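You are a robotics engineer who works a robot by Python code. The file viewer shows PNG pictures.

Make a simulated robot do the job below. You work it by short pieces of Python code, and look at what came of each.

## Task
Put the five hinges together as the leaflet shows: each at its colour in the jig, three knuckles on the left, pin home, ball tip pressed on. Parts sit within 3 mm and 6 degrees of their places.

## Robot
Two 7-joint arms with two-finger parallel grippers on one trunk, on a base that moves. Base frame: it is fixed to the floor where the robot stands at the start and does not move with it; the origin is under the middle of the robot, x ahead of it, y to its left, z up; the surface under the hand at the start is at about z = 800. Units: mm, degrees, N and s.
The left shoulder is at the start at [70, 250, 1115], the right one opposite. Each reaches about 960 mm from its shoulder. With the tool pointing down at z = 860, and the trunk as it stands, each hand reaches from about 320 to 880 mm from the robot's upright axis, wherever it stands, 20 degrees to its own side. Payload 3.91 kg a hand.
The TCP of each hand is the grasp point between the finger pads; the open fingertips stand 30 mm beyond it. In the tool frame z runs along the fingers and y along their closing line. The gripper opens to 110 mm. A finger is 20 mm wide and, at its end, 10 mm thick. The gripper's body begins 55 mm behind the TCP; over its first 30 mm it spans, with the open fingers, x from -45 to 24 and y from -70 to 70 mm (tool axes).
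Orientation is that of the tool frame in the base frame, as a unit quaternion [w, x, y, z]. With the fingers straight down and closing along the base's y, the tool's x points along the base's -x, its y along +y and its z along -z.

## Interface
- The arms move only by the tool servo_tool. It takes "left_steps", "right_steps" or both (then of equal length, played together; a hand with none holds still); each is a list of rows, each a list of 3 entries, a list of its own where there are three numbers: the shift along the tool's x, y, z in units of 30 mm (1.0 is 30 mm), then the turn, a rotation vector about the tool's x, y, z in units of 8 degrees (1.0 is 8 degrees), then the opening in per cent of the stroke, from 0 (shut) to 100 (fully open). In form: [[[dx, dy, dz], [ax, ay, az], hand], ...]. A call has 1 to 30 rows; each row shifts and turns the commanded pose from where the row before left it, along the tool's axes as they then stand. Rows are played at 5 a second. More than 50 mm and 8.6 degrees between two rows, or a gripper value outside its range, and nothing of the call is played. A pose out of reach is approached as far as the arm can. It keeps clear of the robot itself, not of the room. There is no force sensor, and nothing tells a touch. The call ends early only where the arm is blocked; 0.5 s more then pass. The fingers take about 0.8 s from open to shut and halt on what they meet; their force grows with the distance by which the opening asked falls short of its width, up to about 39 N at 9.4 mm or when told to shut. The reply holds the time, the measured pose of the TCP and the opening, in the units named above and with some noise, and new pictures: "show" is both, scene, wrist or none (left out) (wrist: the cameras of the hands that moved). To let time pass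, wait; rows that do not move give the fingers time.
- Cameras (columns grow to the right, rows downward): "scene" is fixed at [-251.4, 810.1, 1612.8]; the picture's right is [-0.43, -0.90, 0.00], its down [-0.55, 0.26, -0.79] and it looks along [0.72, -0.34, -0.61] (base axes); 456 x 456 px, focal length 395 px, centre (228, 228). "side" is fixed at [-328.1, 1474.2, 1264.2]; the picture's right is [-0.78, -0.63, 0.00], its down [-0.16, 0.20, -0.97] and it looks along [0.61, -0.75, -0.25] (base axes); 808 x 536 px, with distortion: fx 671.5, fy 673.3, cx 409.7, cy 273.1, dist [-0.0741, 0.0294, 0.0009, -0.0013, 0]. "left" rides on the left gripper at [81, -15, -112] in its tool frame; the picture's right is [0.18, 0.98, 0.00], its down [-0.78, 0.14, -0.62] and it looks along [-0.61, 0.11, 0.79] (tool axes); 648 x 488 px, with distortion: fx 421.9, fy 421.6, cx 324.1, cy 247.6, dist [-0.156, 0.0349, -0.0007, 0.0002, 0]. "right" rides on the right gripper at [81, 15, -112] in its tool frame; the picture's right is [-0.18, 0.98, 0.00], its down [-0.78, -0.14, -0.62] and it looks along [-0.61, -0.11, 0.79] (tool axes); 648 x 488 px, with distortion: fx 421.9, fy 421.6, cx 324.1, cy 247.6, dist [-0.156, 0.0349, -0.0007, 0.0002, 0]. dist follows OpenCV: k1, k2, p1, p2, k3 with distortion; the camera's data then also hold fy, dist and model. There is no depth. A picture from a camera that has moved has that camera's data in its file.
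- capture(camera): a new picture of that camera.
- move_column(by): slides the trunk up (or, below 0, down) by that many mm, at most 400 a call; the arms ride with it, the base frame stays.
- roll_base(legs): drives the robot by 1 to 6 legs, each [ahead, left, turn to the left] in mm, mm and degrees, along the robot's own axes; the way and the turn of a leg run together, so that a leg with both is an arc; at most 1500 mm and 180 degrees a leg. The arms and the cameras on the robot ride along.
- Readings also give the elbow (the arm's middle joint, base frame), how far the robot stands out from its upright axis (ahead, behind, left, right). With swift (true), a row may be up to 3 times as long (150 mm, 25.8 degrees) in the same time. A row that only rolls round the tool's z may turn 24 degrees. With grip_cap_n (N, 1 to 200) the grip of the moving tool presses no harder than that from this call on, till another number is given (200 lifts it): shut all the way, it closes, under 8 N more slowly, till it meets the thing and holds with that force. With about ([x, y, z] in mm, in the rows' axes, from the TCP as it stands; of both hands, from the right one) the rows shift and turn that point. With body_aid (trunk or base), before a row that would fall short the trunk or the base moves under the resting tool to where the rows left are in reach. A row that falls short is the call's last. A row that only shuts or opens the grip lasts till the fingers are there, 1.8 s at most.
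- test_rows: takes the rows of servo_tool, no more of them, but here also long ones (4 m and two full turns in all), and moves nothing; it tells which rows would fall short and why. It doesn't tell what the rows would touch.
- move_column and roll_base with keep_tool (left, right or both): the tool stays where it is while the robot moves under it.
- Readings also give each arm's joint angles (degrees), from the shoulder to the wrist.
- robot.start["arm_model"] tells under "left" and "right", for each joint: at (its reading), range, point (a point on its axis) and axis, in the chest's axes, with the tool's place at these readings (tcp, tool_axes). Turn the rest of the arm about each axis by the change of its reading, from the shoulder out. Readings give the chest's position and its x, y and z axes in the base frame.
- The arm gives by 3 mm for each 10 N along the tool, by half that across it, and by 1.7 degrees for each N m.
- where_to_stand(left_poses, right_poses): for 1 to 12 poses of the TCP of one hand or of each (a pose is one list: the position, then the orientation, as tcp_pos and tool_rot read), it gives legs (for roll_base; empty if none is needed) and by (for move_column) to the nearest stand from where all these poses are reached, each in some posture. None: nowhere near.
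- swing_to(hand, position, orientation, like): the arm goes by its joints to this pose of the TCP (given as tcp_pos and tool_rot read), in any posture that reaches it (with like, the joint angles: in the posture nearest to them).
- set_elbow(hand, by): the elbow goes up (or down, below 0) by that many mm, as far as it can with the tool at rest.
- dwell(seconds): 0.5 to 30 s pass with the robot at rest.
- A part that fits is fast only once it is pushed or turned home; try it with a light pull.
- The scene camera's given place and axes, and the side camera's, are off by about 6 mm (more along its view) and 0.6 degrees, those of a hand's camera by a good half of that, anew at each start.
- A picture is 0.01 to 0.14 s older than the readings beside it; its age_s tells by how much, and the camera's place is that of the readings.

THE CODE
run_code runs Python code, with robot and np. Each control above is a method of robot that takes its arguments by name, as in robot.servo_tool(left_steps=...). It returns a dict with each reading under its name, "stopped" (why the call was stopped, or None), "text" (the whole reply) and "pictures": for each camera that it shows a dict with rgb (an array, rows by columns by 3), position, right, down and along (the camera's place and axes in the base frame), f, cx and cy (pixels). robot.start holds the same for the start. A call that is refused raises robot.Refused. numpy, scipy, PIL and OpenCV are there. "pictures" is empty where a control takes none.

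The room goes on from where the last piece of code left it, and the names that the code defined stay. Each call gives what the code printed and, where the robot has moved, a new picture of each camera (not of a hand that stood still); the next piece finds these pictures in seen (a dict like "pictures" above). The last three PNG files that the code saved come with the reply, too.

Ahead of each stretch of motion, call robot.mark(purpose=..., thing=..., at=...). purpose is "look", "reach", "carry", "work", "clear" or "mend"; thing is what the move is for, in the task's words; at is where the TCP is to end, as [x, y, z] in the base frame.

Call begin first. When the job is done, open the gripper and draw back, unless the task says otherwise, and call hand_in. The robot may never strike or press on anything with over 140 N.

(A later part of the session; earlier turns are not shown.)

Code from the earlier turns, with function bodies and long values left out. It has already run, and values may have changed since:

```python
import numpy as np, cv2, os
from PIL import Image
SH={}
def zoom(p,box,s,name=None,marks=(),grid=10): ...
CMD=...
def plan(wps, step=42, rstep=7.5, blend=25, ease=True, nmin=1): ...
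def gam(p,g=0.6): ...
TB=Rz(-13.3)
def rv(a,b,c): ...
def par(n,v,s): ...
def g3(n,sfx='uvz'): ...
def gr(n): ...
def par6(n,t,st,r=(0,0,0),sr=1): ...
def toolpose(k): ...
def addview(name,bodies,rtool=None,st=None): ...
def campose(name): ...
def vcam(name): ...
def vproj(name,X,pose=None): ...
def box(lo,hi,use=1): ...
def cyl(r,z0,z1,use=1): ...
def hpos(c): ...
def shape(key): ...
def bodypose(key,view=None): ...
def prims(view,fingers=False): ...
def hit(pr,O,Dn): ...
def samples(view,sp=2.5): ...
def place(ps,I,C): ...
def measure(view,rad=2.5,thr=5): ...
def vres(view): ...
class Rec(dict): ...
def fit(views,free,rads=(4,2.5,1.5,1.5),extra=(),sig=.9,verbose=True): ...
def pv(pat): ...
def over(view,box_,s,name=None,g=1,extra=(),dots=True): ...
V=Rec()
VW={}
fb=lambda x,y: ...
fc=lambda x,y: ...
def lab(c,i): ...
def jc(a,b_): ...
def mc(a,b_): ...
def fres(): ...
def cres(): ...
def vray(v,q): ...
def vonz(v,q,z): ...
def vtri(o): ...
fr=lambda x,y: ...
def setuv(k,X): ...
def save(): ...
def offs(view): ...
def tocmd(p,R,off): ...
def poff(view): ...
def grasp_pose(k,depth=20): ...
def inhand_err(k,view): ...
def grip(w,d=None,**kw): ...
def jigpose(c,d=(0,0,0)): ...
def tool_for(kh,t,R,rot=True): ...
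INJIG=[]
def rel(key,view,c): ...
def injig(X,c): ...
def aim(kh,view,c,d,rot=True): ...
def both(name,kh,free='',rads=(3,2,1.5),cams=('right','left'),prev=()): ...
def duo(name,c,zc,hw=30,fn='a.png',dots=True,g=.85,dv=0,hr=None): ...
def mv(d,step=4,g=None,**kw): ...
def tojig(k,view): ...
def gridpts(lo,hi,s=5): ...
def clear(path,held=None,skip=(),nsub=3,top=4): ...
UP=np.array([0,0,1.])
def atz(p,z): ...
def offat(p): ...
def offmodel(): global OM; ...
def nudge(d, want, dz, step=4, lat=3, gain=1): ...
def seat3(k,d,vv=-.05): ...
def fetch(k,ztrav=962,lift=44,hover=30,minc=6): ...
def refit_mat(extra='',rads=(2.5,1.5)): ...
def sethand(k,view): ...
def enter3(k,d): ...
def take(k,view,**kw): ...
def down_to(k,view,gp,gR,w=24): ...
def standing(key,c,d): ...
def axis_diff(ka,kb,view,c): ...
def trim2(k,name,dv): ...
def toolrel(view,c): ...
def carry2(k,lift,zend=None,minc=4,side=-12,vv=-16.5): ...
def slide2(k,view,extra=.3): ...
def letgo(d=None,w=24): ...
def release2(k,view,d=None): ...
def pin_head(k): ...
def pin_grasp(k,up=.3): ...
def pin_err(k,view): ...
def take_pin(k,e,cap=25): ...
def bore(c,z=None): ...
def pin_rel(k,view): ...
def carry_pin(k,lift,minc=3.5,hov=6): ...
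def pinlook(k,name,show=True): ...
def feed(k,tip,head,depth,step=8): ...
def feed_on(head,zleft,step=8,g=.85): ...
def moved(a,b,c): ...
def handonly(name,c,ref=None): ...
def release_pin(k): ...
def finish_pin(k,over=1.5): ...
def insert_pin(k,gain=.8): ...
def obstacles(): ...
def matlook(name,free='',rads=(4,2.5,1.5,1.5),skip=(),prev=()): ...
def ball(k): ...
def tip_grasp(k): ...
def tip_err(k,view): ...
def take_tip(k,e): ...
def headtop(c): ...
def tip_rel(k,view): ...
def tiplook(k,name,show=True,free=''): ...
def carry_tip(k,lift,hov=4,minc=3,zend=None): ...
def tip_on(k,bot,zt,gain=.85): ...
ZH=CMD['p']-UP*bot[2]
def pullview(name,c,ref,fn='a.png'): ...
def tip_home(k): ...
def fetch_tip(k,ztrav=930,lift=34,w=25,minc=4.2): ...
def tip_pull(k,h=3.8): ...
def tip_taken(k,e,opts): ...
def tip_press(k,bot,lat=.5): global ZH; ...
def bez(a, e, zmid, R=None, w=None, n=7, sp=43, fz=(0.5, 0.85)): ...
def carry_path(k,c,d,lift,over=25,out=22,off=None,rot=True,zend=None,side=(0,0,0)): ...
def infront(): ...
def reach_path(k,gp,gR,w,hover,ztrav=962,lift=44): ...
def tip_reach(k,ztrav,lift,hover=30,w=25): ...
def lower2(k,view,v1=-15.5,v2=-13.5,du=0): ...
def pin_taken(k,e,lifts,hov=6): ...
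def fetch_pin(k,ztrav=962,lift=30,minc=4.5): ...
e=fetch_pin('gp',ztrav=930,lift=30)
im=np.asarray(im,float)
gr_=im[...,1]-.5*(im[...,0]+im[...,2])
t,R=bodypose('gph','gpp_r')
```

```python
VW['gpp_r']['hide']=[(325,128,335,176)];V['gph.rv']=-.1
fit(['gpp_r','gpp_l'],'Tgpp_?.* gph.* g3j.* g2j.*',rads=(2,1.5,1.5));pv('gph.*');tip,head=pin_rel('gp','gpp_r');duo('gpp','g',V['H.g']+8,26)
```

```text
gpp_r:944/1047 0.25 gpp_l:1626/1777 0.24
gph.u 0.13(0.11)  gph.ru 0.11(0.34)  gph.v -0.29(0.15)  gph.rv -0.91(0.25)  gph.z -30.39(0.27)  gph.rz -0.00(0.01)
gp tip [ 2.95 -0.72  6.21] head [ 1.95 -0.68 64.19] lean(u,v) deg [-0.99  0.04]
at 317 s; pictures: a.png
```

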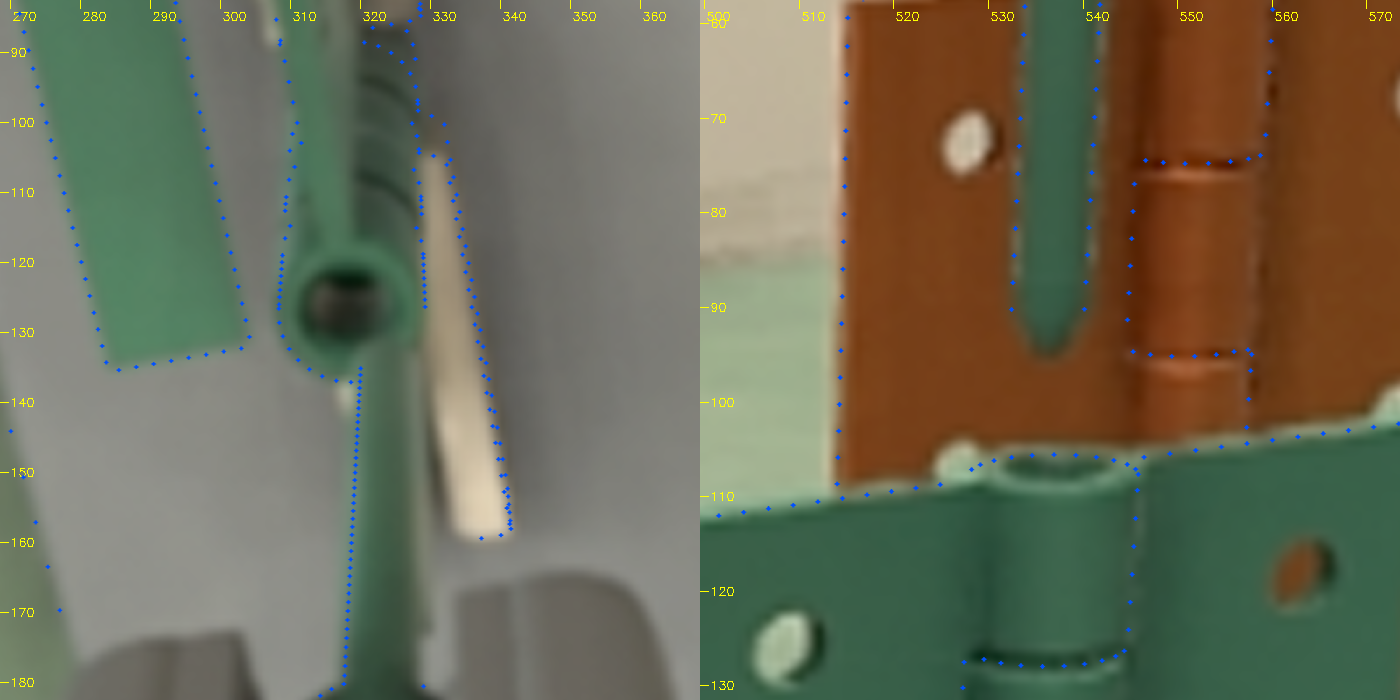

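```python
ok=insert_pin('gp',gain=.8);print(ok,INJIG)
```

```text
gp tip [ 2.95 -0.72  6.21] head [ 1.95 -0.68 64.19] lean(u,v) deg [-0.99  0.04]
t 318.7 rows 8 cmd [460.27 397.94 937.73] read-cmd [ 2.13 -4.15  3.27] rot [ 0.02  0.04 -0.06] w 10.1 stopped None
gpq_r:976/1145 0.25 gpq_l:1564/1692 0.25
gpq_r cmd-actual [-1.68  2.25 -2.32] [-0.01 -0.02 -0.03]
gph.u 0.10(0.11)  gph.ru 0.07(0.74)  gph.v -0.44(0.17)  gph.rv 0.10(0.50)  gph.z -30.53(0.29)  gph.rz 0.00(0.01)
gp tip [ -0.22  -0.16 -29.79] head [-0.2  -0.13 28.2 ] lean(u,v) deg [0.02 0.03]
gp tip [ -0.22  -0.16 -29.79] head [-0.2  -0.13 28.2 ] lean(u,v) deg [0.02 0.03]
t 319.9 rows 5 cmd [460.44 398.05 908.03] read-cmd [ 1.48 -1.48  4.07] rot [0.02 0.04 0.02] w 10.1 stopped None
gpr_r:988/1171 0.34 gpr_l:1494/1599 0.23
gpr_r cmd-actual [-2.    1.17 -3.83] [ 0.21  0.12 -0.01]
gph.u 0.12(0.18)  gph.ru -0.31(1.40)  gph.v -0.54(0.28)  gph.rv 0.12(1.33)  gph.z -30.52(0.31)  gph.rz -0.00(0.01)
gp tip [  0.38  -0.17 -58.01] head [ 0.28  0.48 -0.02] lean(u,v) deg [-0.1   0.64]
t 320.6 rows 1 cmd [460.44 398.05 908.03] read-cmd [ 2.16 -1.23  1.47] rot [0.19 0.02 0.02] w 23.8 stopped None
gpt_r:1057/1311 0.28 gpt_l:1473/1592 0.24
gpt_r cmd-actual [-2.17  1.38 -1.32] [-0.01  0.11 -0.06]
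head from the bore top [ 0.1   0.2  -0.35]
g3j from its place [0.07 0.49 0.29] tilt/turn [-0.01  0.06  0.8 ]
g2j from its place [-0.04  0.62  0.27] tilt/turn [-0.01 -0.08 -0.41]
True ['o3j', 'k3j', 'y3j', 'o2j', 'k2j', 'y2j', 'opj', 'kpj', 'ypj', 'otj', 'ktj', 'ytj', 's3j', 'g3j', 's2j', 'g2j', 'spj', 'gpj']
at 321 s; pictures: scene, right, side, a.png
```

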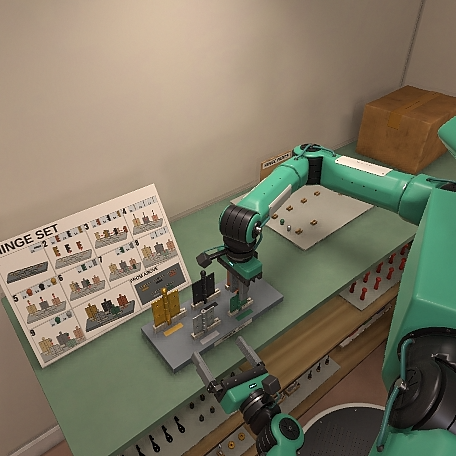

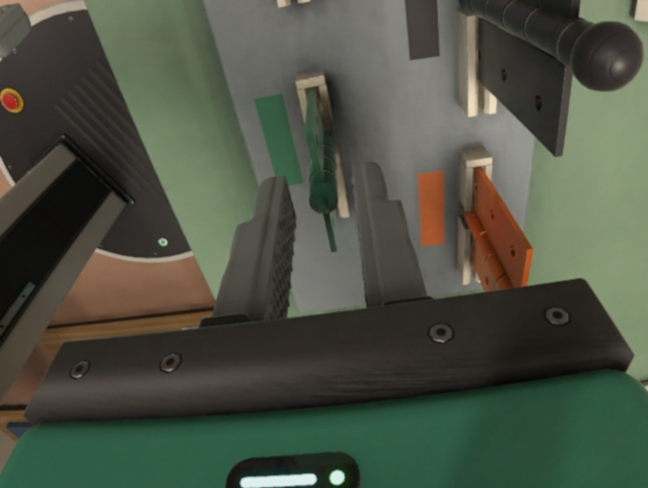

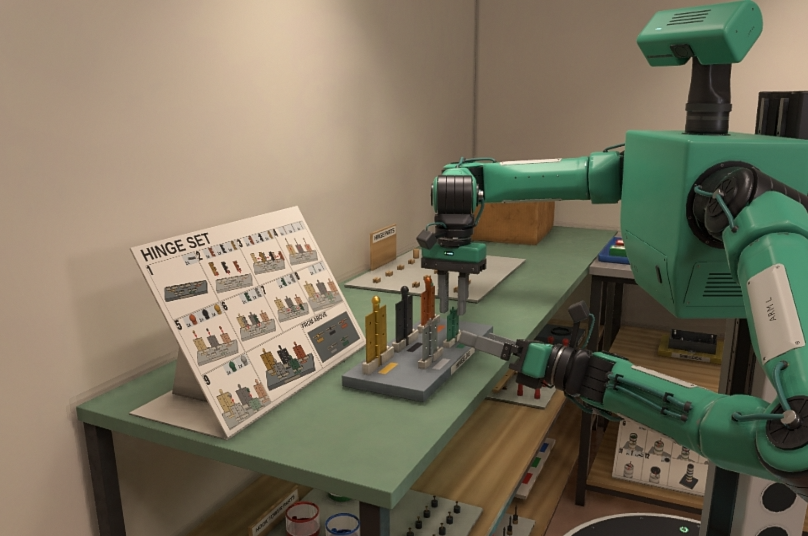

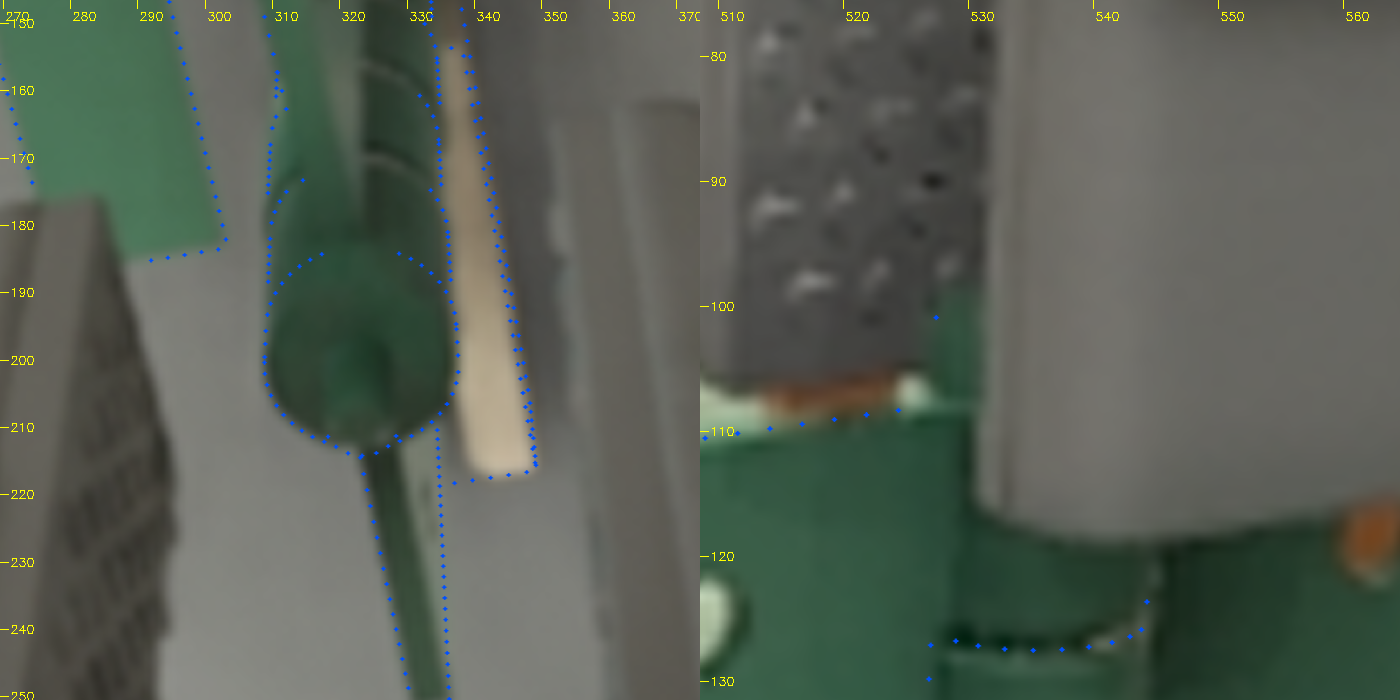

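```python
offmodel()
gp,gR=tip_grasp('st');cp,cR=tocmd(gp,gR,offat(gp));sv=dict(CMD)
CMD.update(p=cp+UP*30,R=cR,g=25/1.1);m=clear(plan([(cp,cR,25,12)]),skip=('mat',),top=5);CMD.update(sv)
if m>2.8: e=fetch_tip('st',ztrav=905,lift=30)
```

```text
clearance [('finger', 'st', 4.2), ('finger', 'gt', 7.6), ('finger', 'k2_hold', 9.2), ('finger', 'g2_hold', 48.9), ('finger', 'o2_hold', 70.9)]
clearance [('finger', 'gpj', 3.9), ('finger', 'g3j', 4.7), ('finger', 'g2j', 8.9), ('finger', 'st', 21.5)]
at 321 s; pictures: none, as the robot has not moved
```

```python
path,cp=tip_reach('st',905,30);clear(path[2:],top=1);print(np.array([TB@p[0] for p in path]).round(0)[:5])
e=fetch_tip('st',ztrav=905,lift=32,minc=3.5)
```

```text
clearance [('finger', 'gpj', 8.5)]
[[460. 398. 919.]
 [461. 387. 934.]
 [465. 353. 938.]
 [473. 312. 938.]
 [485. 272. 938.]]
clearance [('finger', 'gpj', 3.9), ('finger', 'g3j', 4.7), ('finger', 'g2j', 8.9), ('finger', 'st', 21.5)]
t 324.5 rows 14 cmd [626.69  43.64 874.95] read-cmd [ 3.24 -0.91 -0.95] rot [0.22 0.15 0.27] w 23.8 stopped None
sth_r:388/463 0.37
sth_r cmd-actual [-2.    0.4   0.68] [-0.26 -0.17 -0.13]
st.u 627.42(0.16)  st.v 42.75(0.15)
clearance [('finger', 'st', 3.7), ('finger', 'gt', 8.2), ('finger', 'k2_hold', 8.5), ('finger', 'g2_hold', 49.8)]
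t 325.6 rows 4 cmd [626.05  43.3  845.62] read-cmd [ 0.73  0.07 -0.72] rot [0.25 0.29 0.3 ] w 23.8 stopped None
stg_r:363/435 0.41 sth_r:388/463 0.35
stg_r cmd-actual [-1.83  0.45  0.69] [-0.29 -0.3  -0.23]
tool - wanted [ 0.41  0.09 -0.68] [0.11 0.16 0.13]
at 326 s; pictures: scene, right, side, a.png
```

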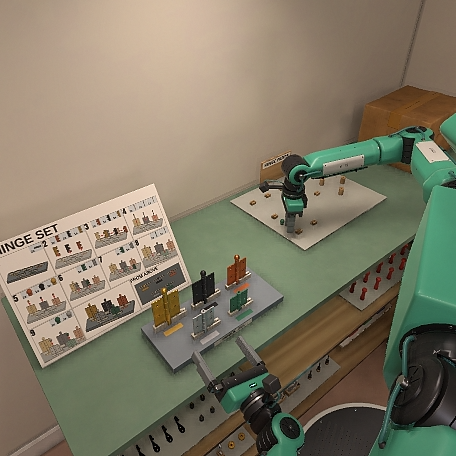

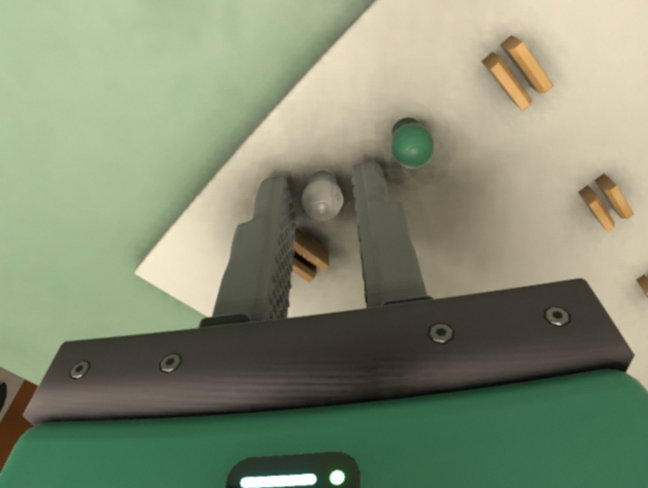

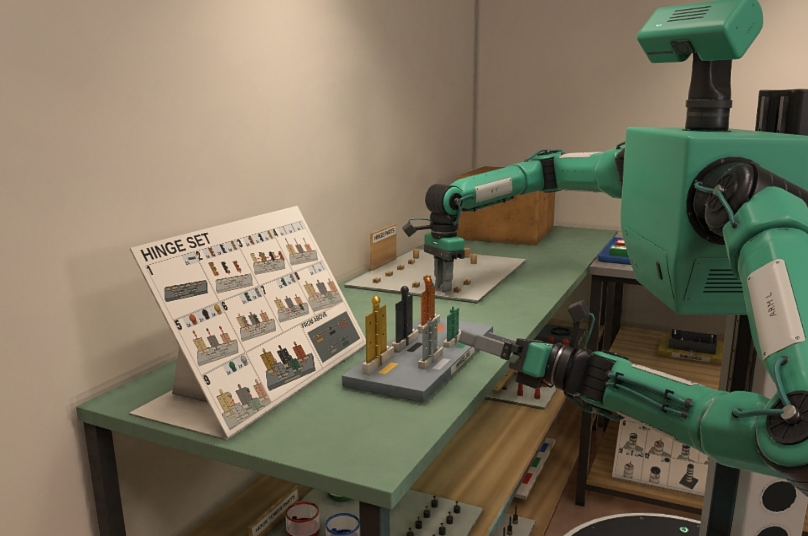

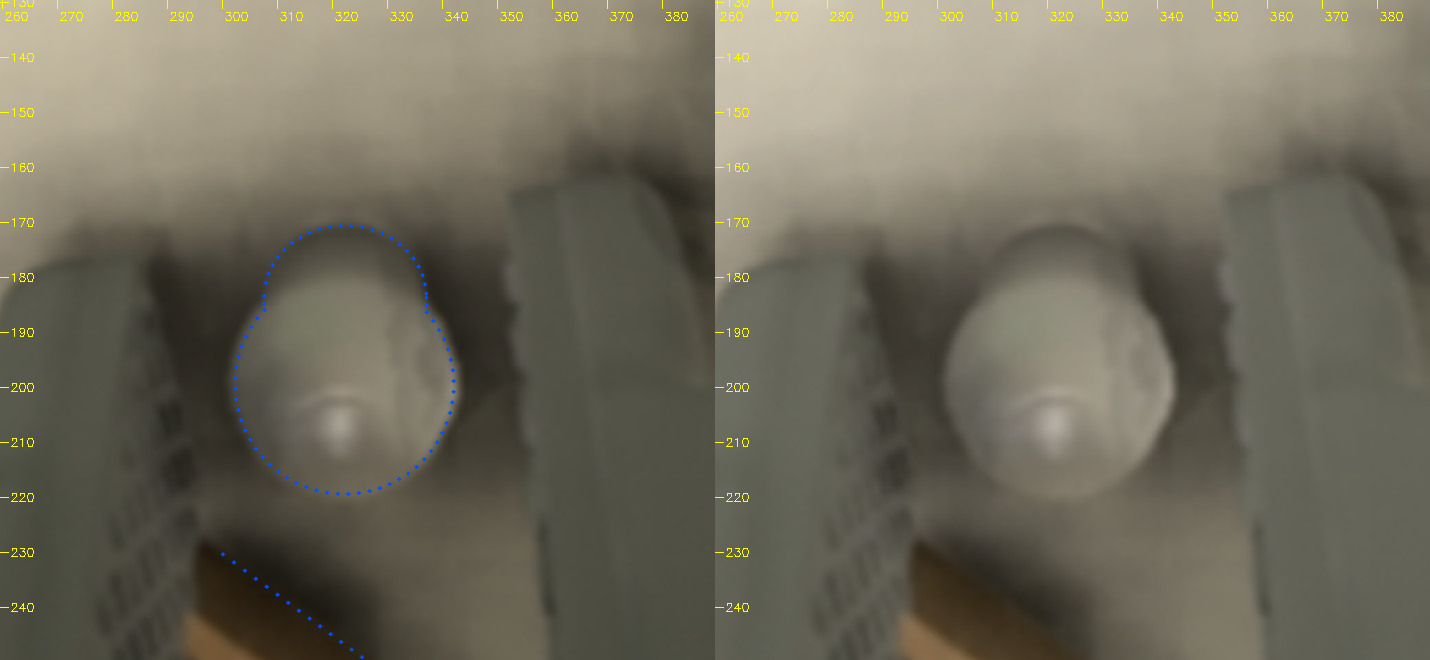

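```python
tip_taken('st',e,((40,None),(50,None)))
```

```text
t 326.2 rows 1 cmd [626.05  43.3  845.62] read-cmd [ 0.23  0.09 -0.62] rot [0.25 0.29 0.3 ] w 13.4 stopped None
stc_r:292/347 0.41
stc_r cmd-actual [-1.07  0.17  0.44] [-0.3  -0.34 -0.26]
ball in hand [  0.61  -0.09 -24.96]
stc_r:318/386 0.37
sth.u 0.02(0.17)  sth.ru -1.98(1.85)  sth.v 0.05(0.32)  sth.rv 0.27(1.24)  sth.z -24.96(0.46)  sth.rz -0.00(0.01)
40 None 18 [461.77 505.75 939.99]
clearance [('held', 'spj', 3.5), ('finger', 'k2_hold', 9.0), ('finger', 'spj', 10.6), ('held', 'k2_hold', 12.4), ('held', 's2j', 13.4), ('held', 's3j', 13.5), ('finger', 'gt', 18.8), ('finger', 's2j', 20.4)]
50 None 18 [461.77 505.75 939.99]
clearance [('held', 'spj', 3.5), ('finger', 'k2_hold', 9.1), ('finger', 'spj', 10.6), ('held', 'k2_hold', 12.5), ('held', 's2j', 13.4), ('held', 's3j', 13.5), ('finger', 'gt', 18.7), ('finger', 's2j', 20.4)]
at 326 s; pictures: scene, right, side, a.png
```

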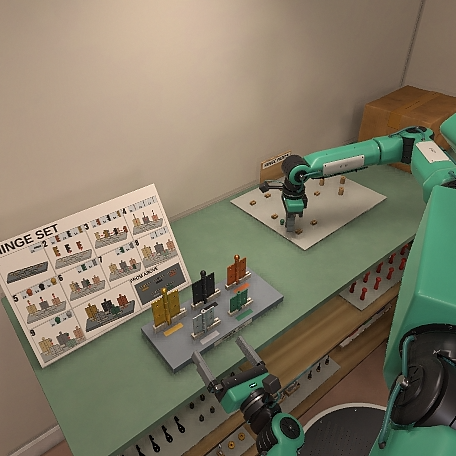

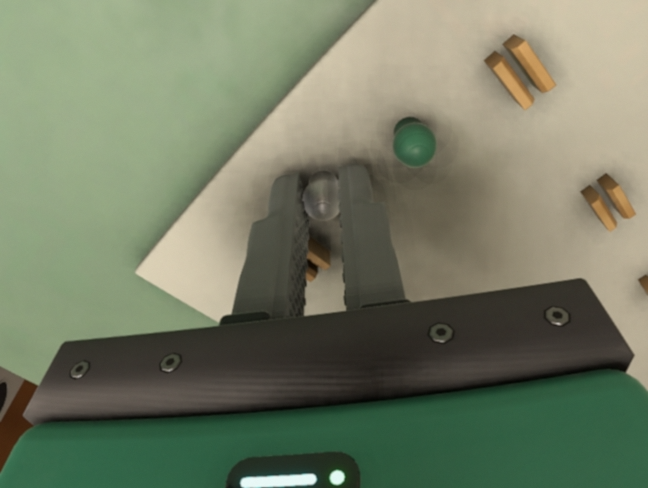

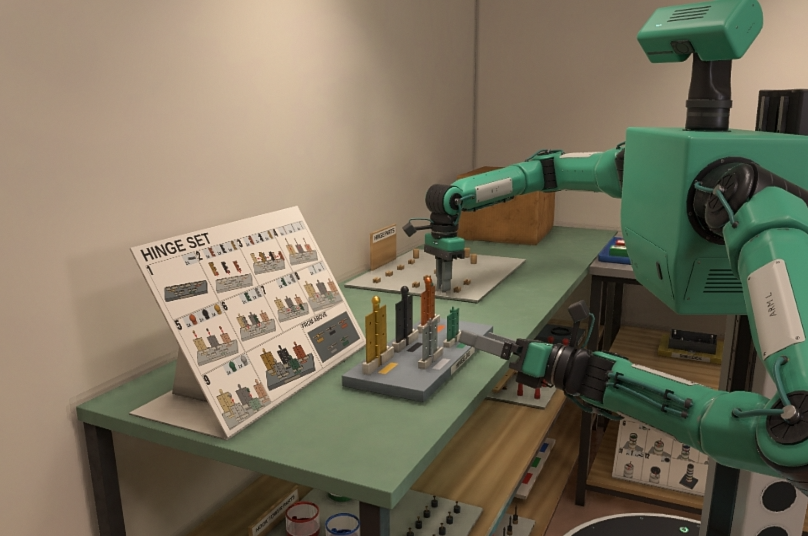

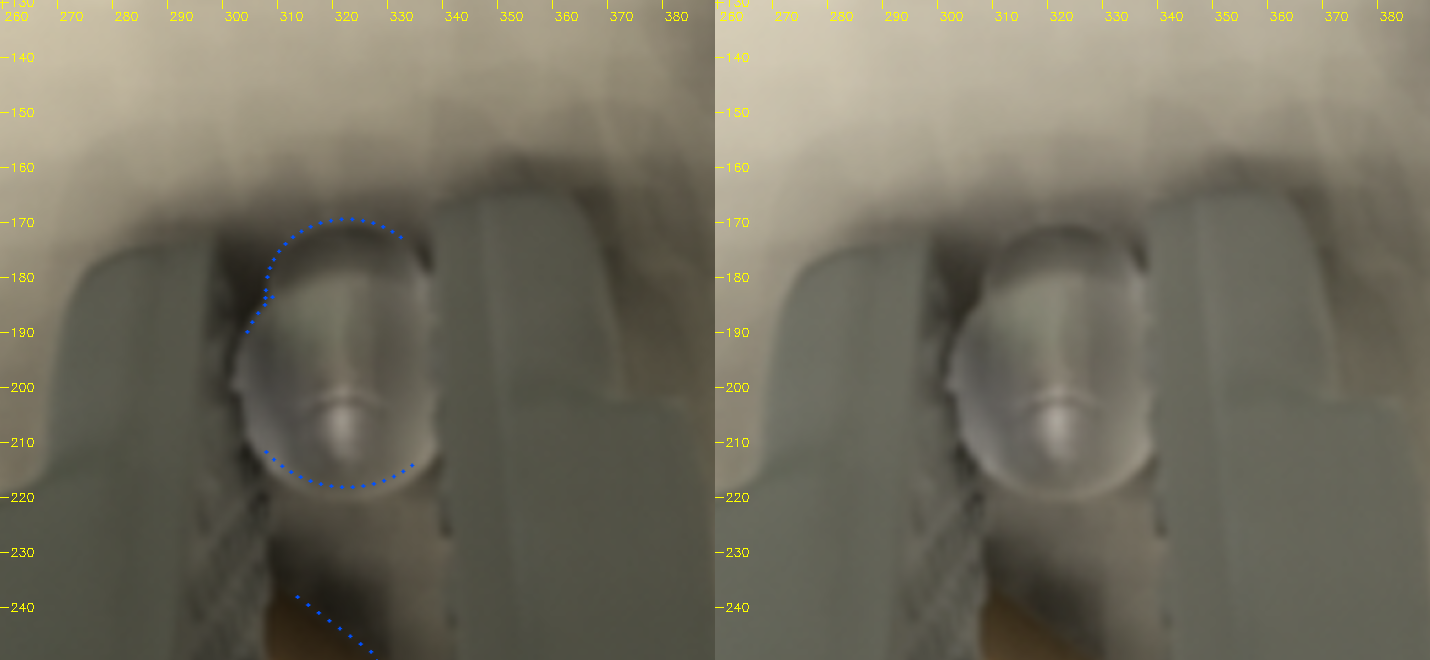

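```python
par('sth.rv',0,1.2)
bot,cen=carry_tip('st',48)
```

```text
18
clearance [('held', 'spj', 3.5), ('finger', 'k2_hold', 9.1), ('finger', 'spj', 10.6), ('held', 'k2_hold', 12.5), ('held', 's2j', 13.4)]
t 331.0 rows 18 cmd [461.77 505.75 939.99] read-cmd [-0.31 -1.59  3.31] rot [ 0.19  0.02 -0.06] w 13.4 stopped None
stp_r:1122/1310 0.28 stp_l:1578/1754 0.24
stp_r cmd-actual [-0.94  0.76 -4.19] [-0.1   0.03  0.15]
sth.u -0.01(0.14)  sth.ru 0.10(0.65)  sth.v -0.42(0.19)  sth.rv -0.22(0.91)  sth.z -25.05(0.20)  sth.rz 0.00(0.01)
st socket [ 1.34  0.34 11.81] ball [ 1.27  0.32 23.94] lean(u,v) [-0.36 -0.08]
at 331 s; pictures: scene, right, side, a.png
```

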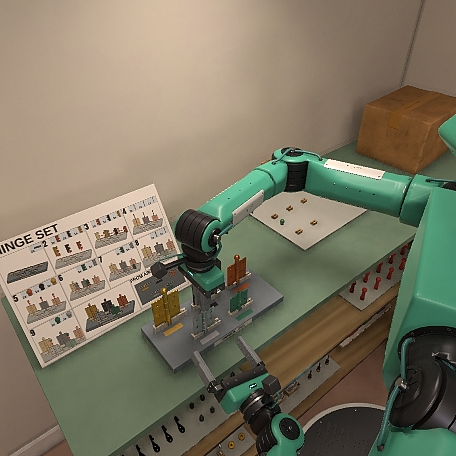

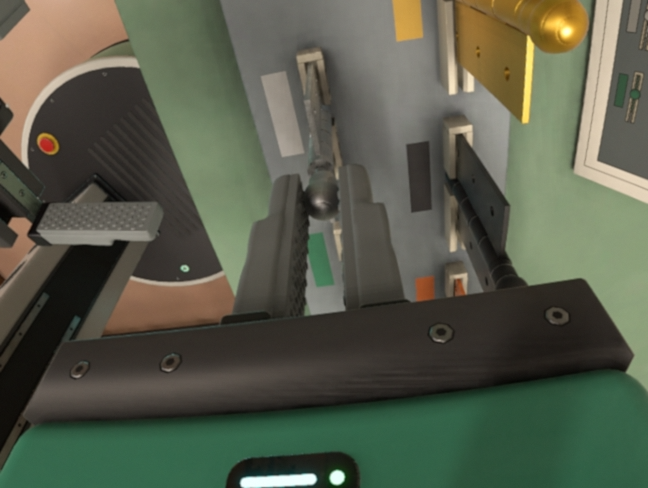

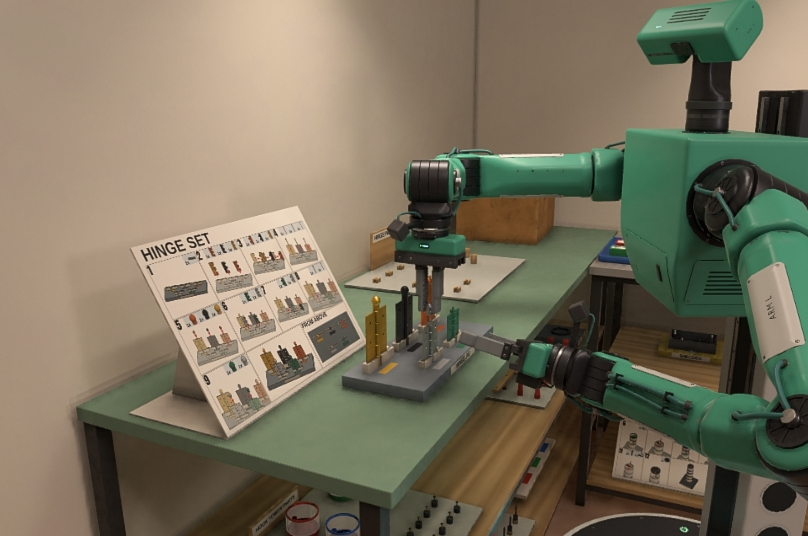

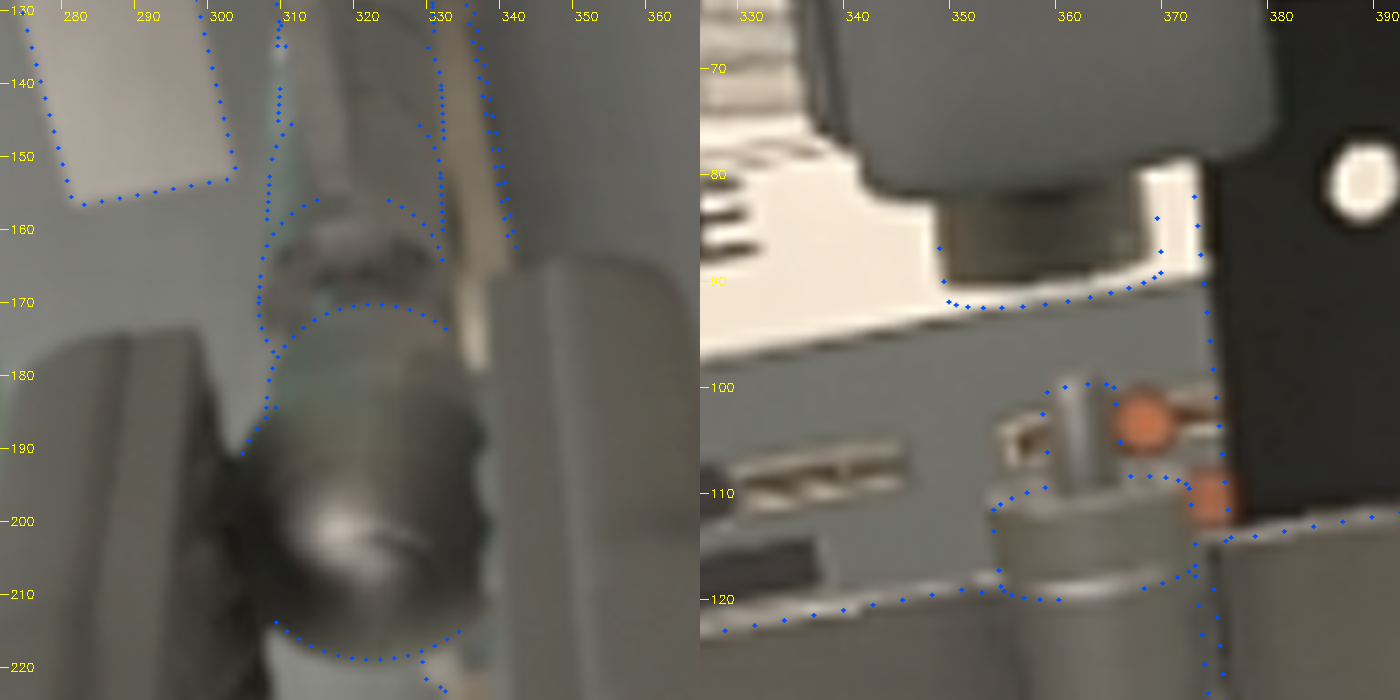

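```python
par('sth.z',-24.3,.4);par('sth.v',0,.5);V['sth.z']=-24.1
fit(['stp_r','stp_l'],'Tstp_?.* sth.* s3j.* s2j.* spj.*',rads=(1.2,1.2,1.2));pv('sth.*');bot,cen=tip_rel('st','stp_r');duo('stp','s',V['H.s']+12,20)
```

```text
stp_r:1054/1311 0.25 stp_l:1525/1754 0.23
sth.u 0.04(0.13)  sth.ru 0.05(0.65)  sth.v -0.09(0.16)  sth.rv -0.15(0.92)  sth.z -24.09(0.18)  sth.rz 0.00(0.01)
st socket [ 1.4   0.65 12.94] ball [ 1.35  0.64 25.06] lean(u,v) [-0.28 -0.06]
at 331 s; pictures: a.png
```

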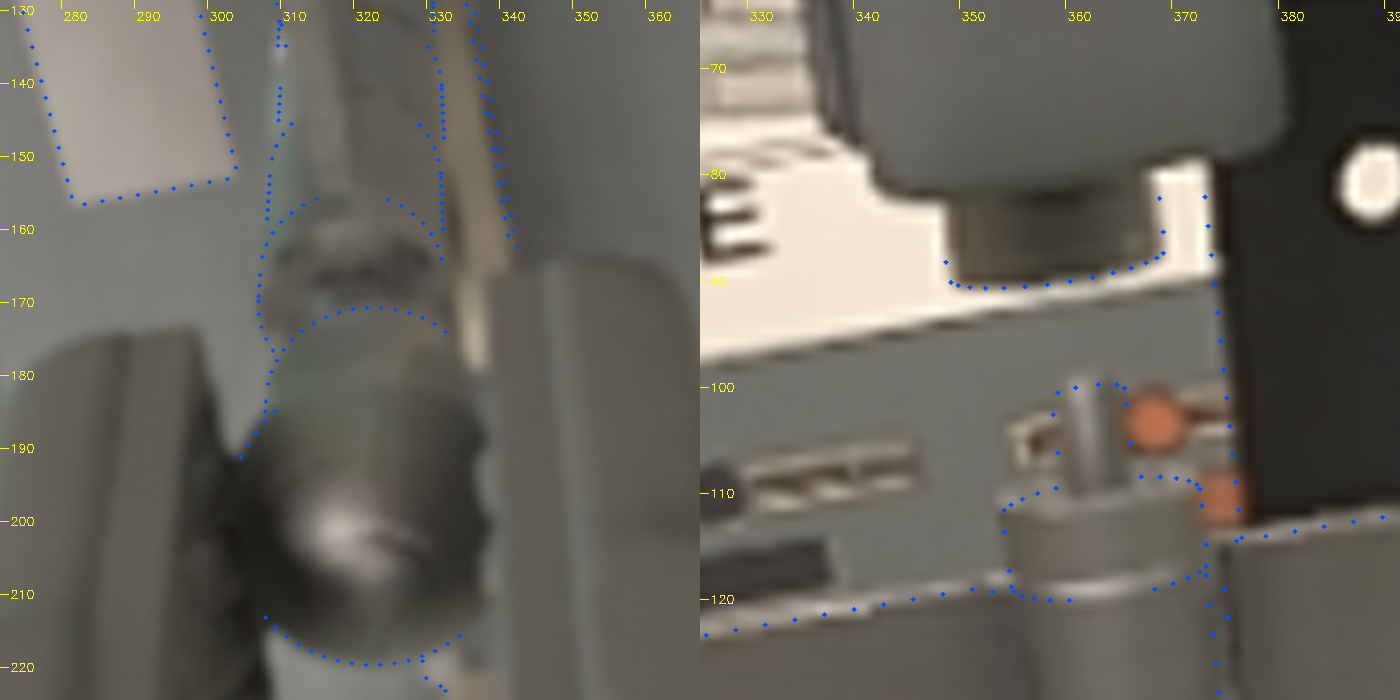

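```python
tip_on('st',bot*[1,.5,1],3.5,gain=.85);bot,cen=tiplook('st','stq')
```

```text
t 332.4 rows 5 cmd [460.57 505.47 930.56] read-cmd [ 0.27 -2.19  4.64] rot [ 0.19  0.02 -0.15] w 13.4 stopped None
stq_r:1129/1305 0.30 stq_l:1593/1734 0.25
stq_r cmd-actual [-1.19  1.63 -3.55] [-0.06  0.03  0.16]
sth.u -0.00(0.13)  sth.ru 0.24(0.61)  sth.v 0.01(0.18)  sth.rv -0.05(0.89)  sth.z -24.06(0.23)  sth.rz 0.00(0.01)
st socket [0.05 0.04 2.78] ball [ 0.01  0.01 14.9 ] lean(u,v) [-0.18 -0.18]
at 332 s; pictures: scene, right, side, a.png
```

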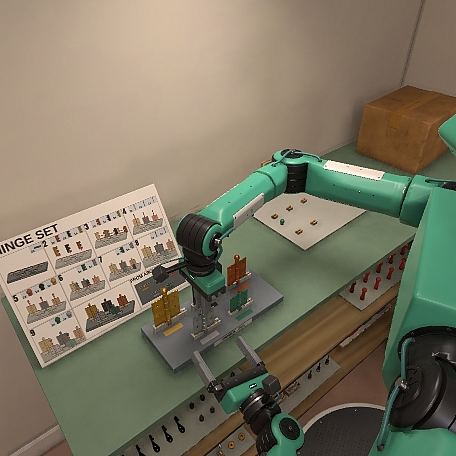

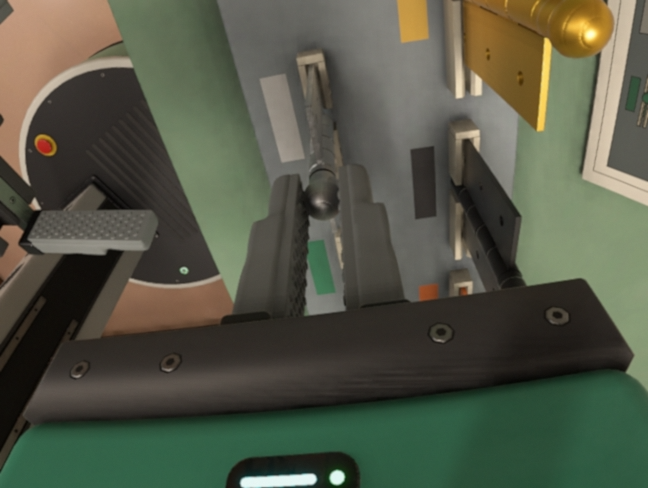

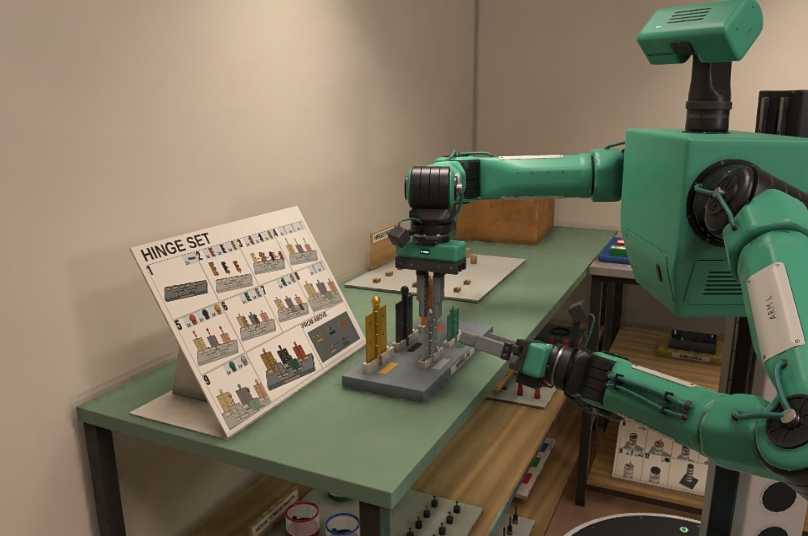

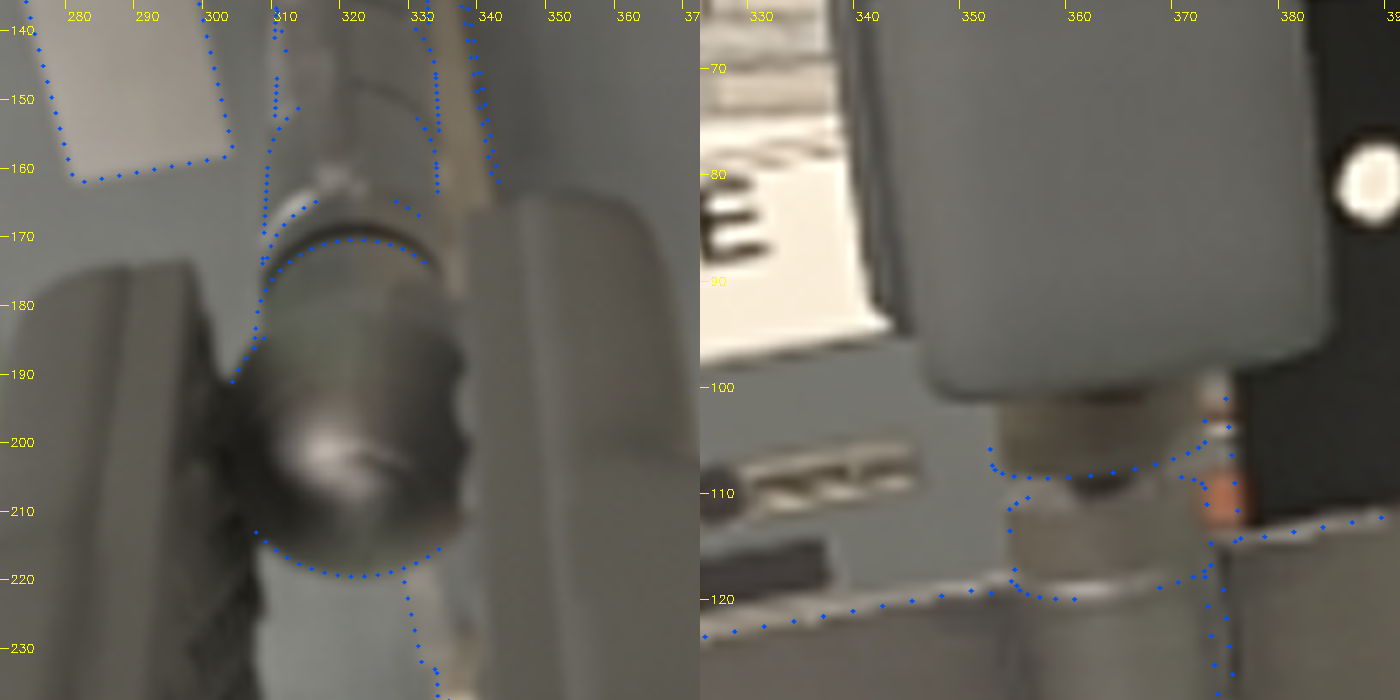

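```python
bot,cen=tip_press('st',bot+[0,0,-.5])
```

```text
t 333.7 rows 5 cmd [460.55 505.45 920.78] read-cmd [ 1.07 -2.35 11.72] rot [ 0.33 -0.16 -0.15] w 13.2 stopped None
str_r:1100/1292 0.29 str_l:1545/1720 0.25
str_r cmd-actual [ -1.13   1.13 -11.52] [-0.32  0.17  0.15]
sth.u -0.01(0.14)  sth.ru -0.05(0.68)  sth.v -0.19(0.23)  sth.rv -0.04(1.00)  sth.z -24.17(0.30)  sth.rz -0.00(0.01)
st socket [0.25 0.14 0.86] ball [ 0.19  0.1  12.98] lean(u,v) [-0.31 -0.15]
at 334 s; pictures: scene, side, a.png
```

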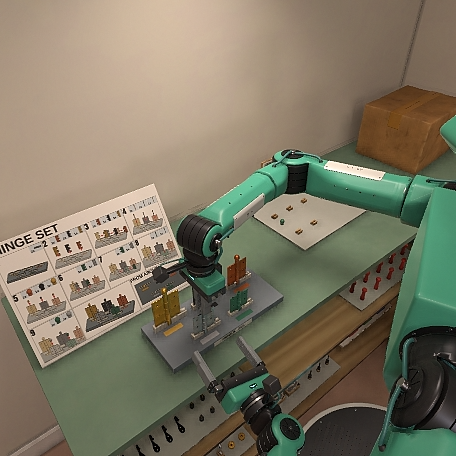

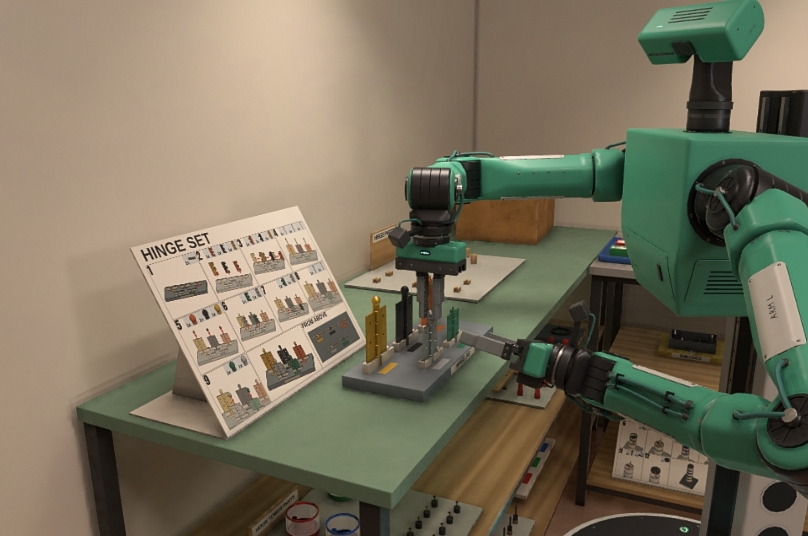

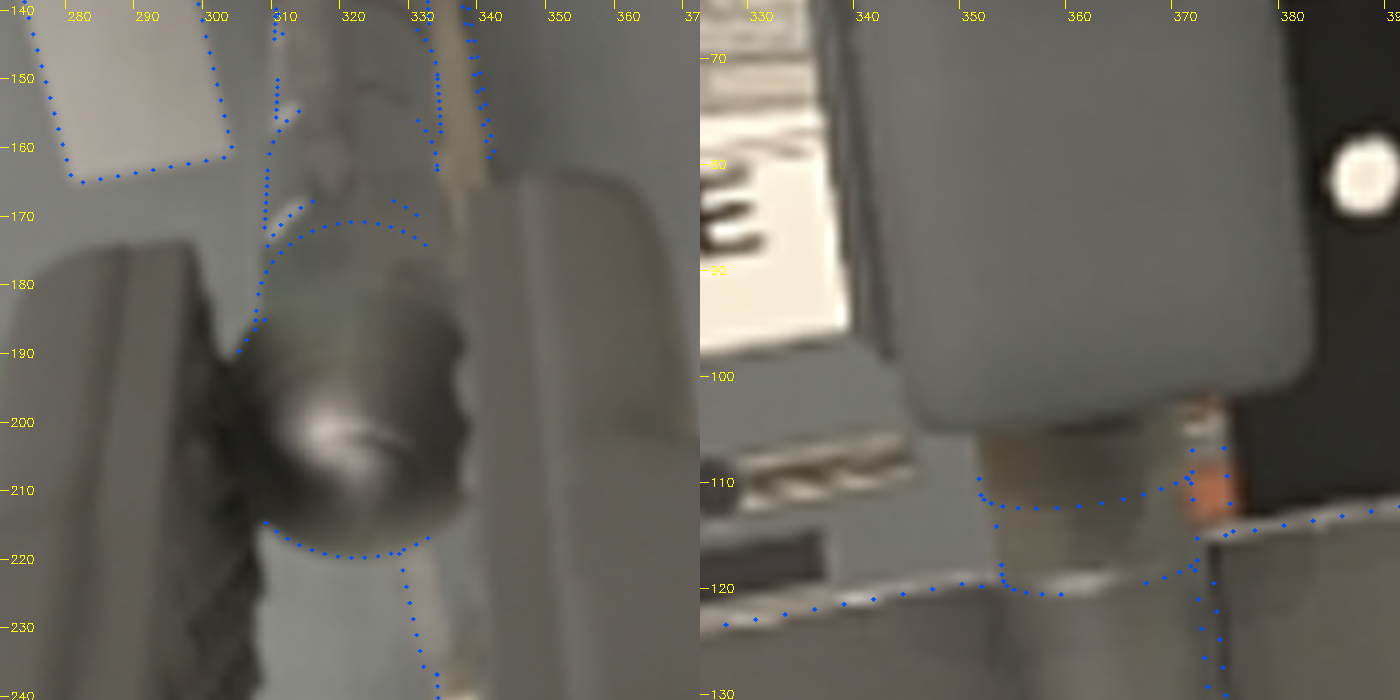

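```python
tip_pull('st',5.)
```

```text
t 335.0 rows 5 cmd [460.55 505.45 933.28] read-cmd [-0.43 -2.61  3.82] rot [ 0.19  0.02 -0.22] w 13.0 stopped None
at 335 s; pictures: scene, right, side, a.png
```

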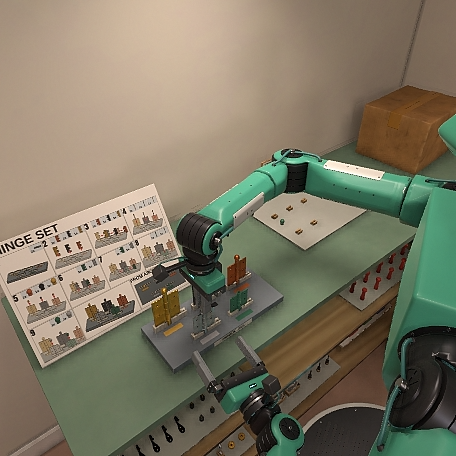

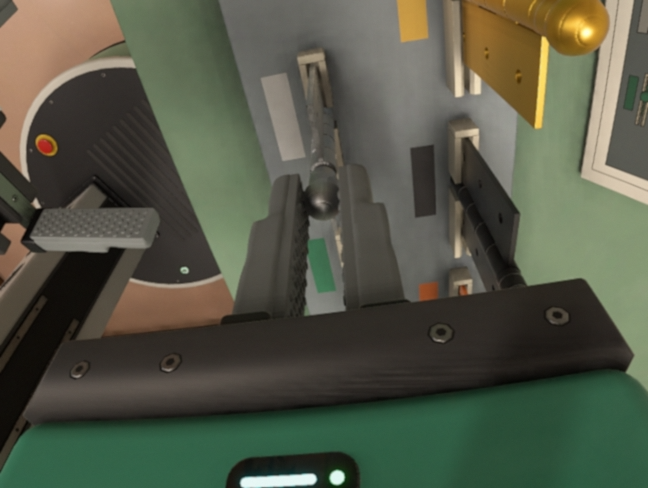

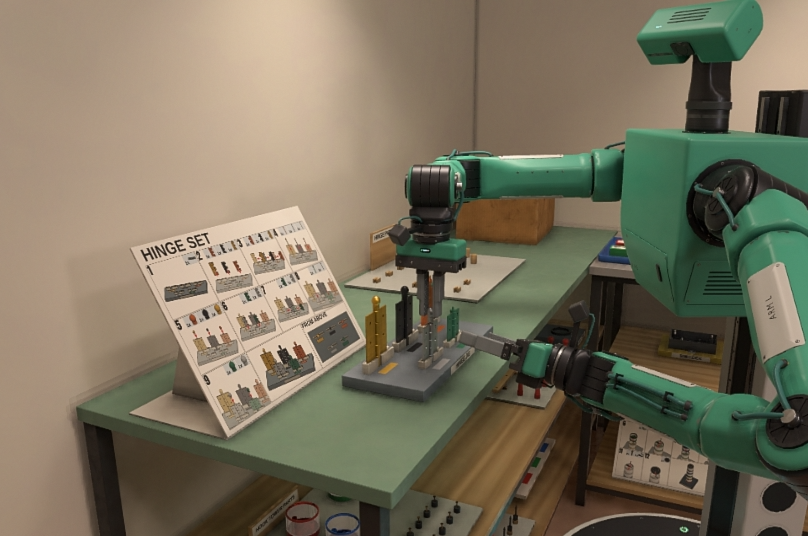

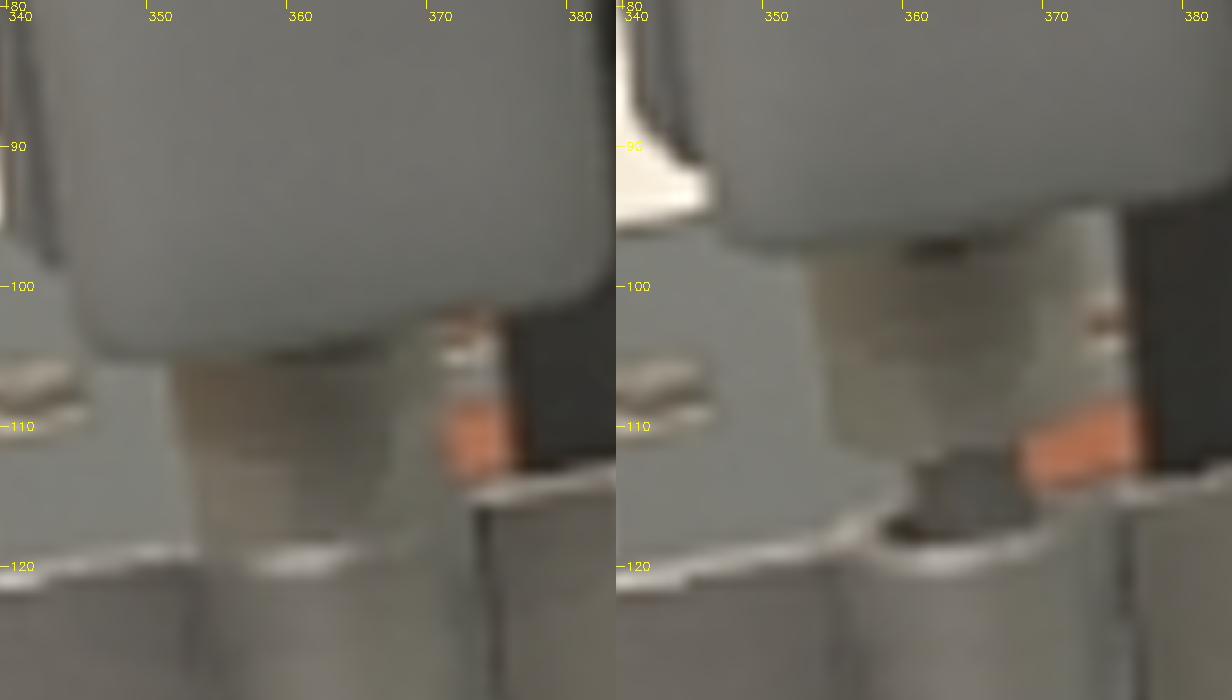

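```python
ZH=ZH+UP*1.;tip_home('st');INJIG.append('stj');pullview('stt','s','str','b.png')
e=fetch_tip('gt',ztrav=905,lift=34,minc=3.)
```

```text
t 335.8 rows 3 cmd [460.55 505.45 927.78] read-cmd [ 0.2  -0.81  4.42] rot [ 0.35 -0.   -0.06] w 13.0 stopped None
t 336.4 rows 1 cmd [460.55 505.45 927.78] read-cmd [-0.22 -2.56  3.82] rot [ 0.12  0.11 -0.06] w 26.3 stopped None
clearance [('finger', 'stj', 4.2), ('finger', 'spj', 10.0), ('finger', 's3j', 13.9), ('finger', 's2j', 15.8)]
t 341.0 rows 17 cmd [664.76  37.   874.93] read-cmd [ 2.6  -0.65  0.27] rot [ 0.35 -0.   -0.06] w 25.2 stopped None
gth_r:224/362 0.20
gth_r cmd-actual [-2.69  1.69 -0.27] [-0.31 -0.07  0.08]
gt.u 666.36(6.00)  gt.v 36.76(6.00)
clearance [('finger', 'gt', 3.0), ('finger', 'g2_hold', 14.5), ('finger', 'k2_hold', 36.0), ('finger', 's3_hold', 69.0)]
t 342.1 rows 4 cmd [664.64  37.93 845.15] read-cmd [ 2.52 -1.53  0.55] rot [ 0.45 -0.02 -0.13] w 25.2 stopped None
gtg_r:164/300 0.23 gth_r:226/362 0.20
gtg_r cmd-actual [-2.56  1.31 -0.54] [-0.38 -0.05  0.17]
tool - wanted [ 0.84 -0.15  0.05] [ 0.16 -0.03 -0.16]
at 342 s; pictures: scene, right, side, b.png, a.png
```

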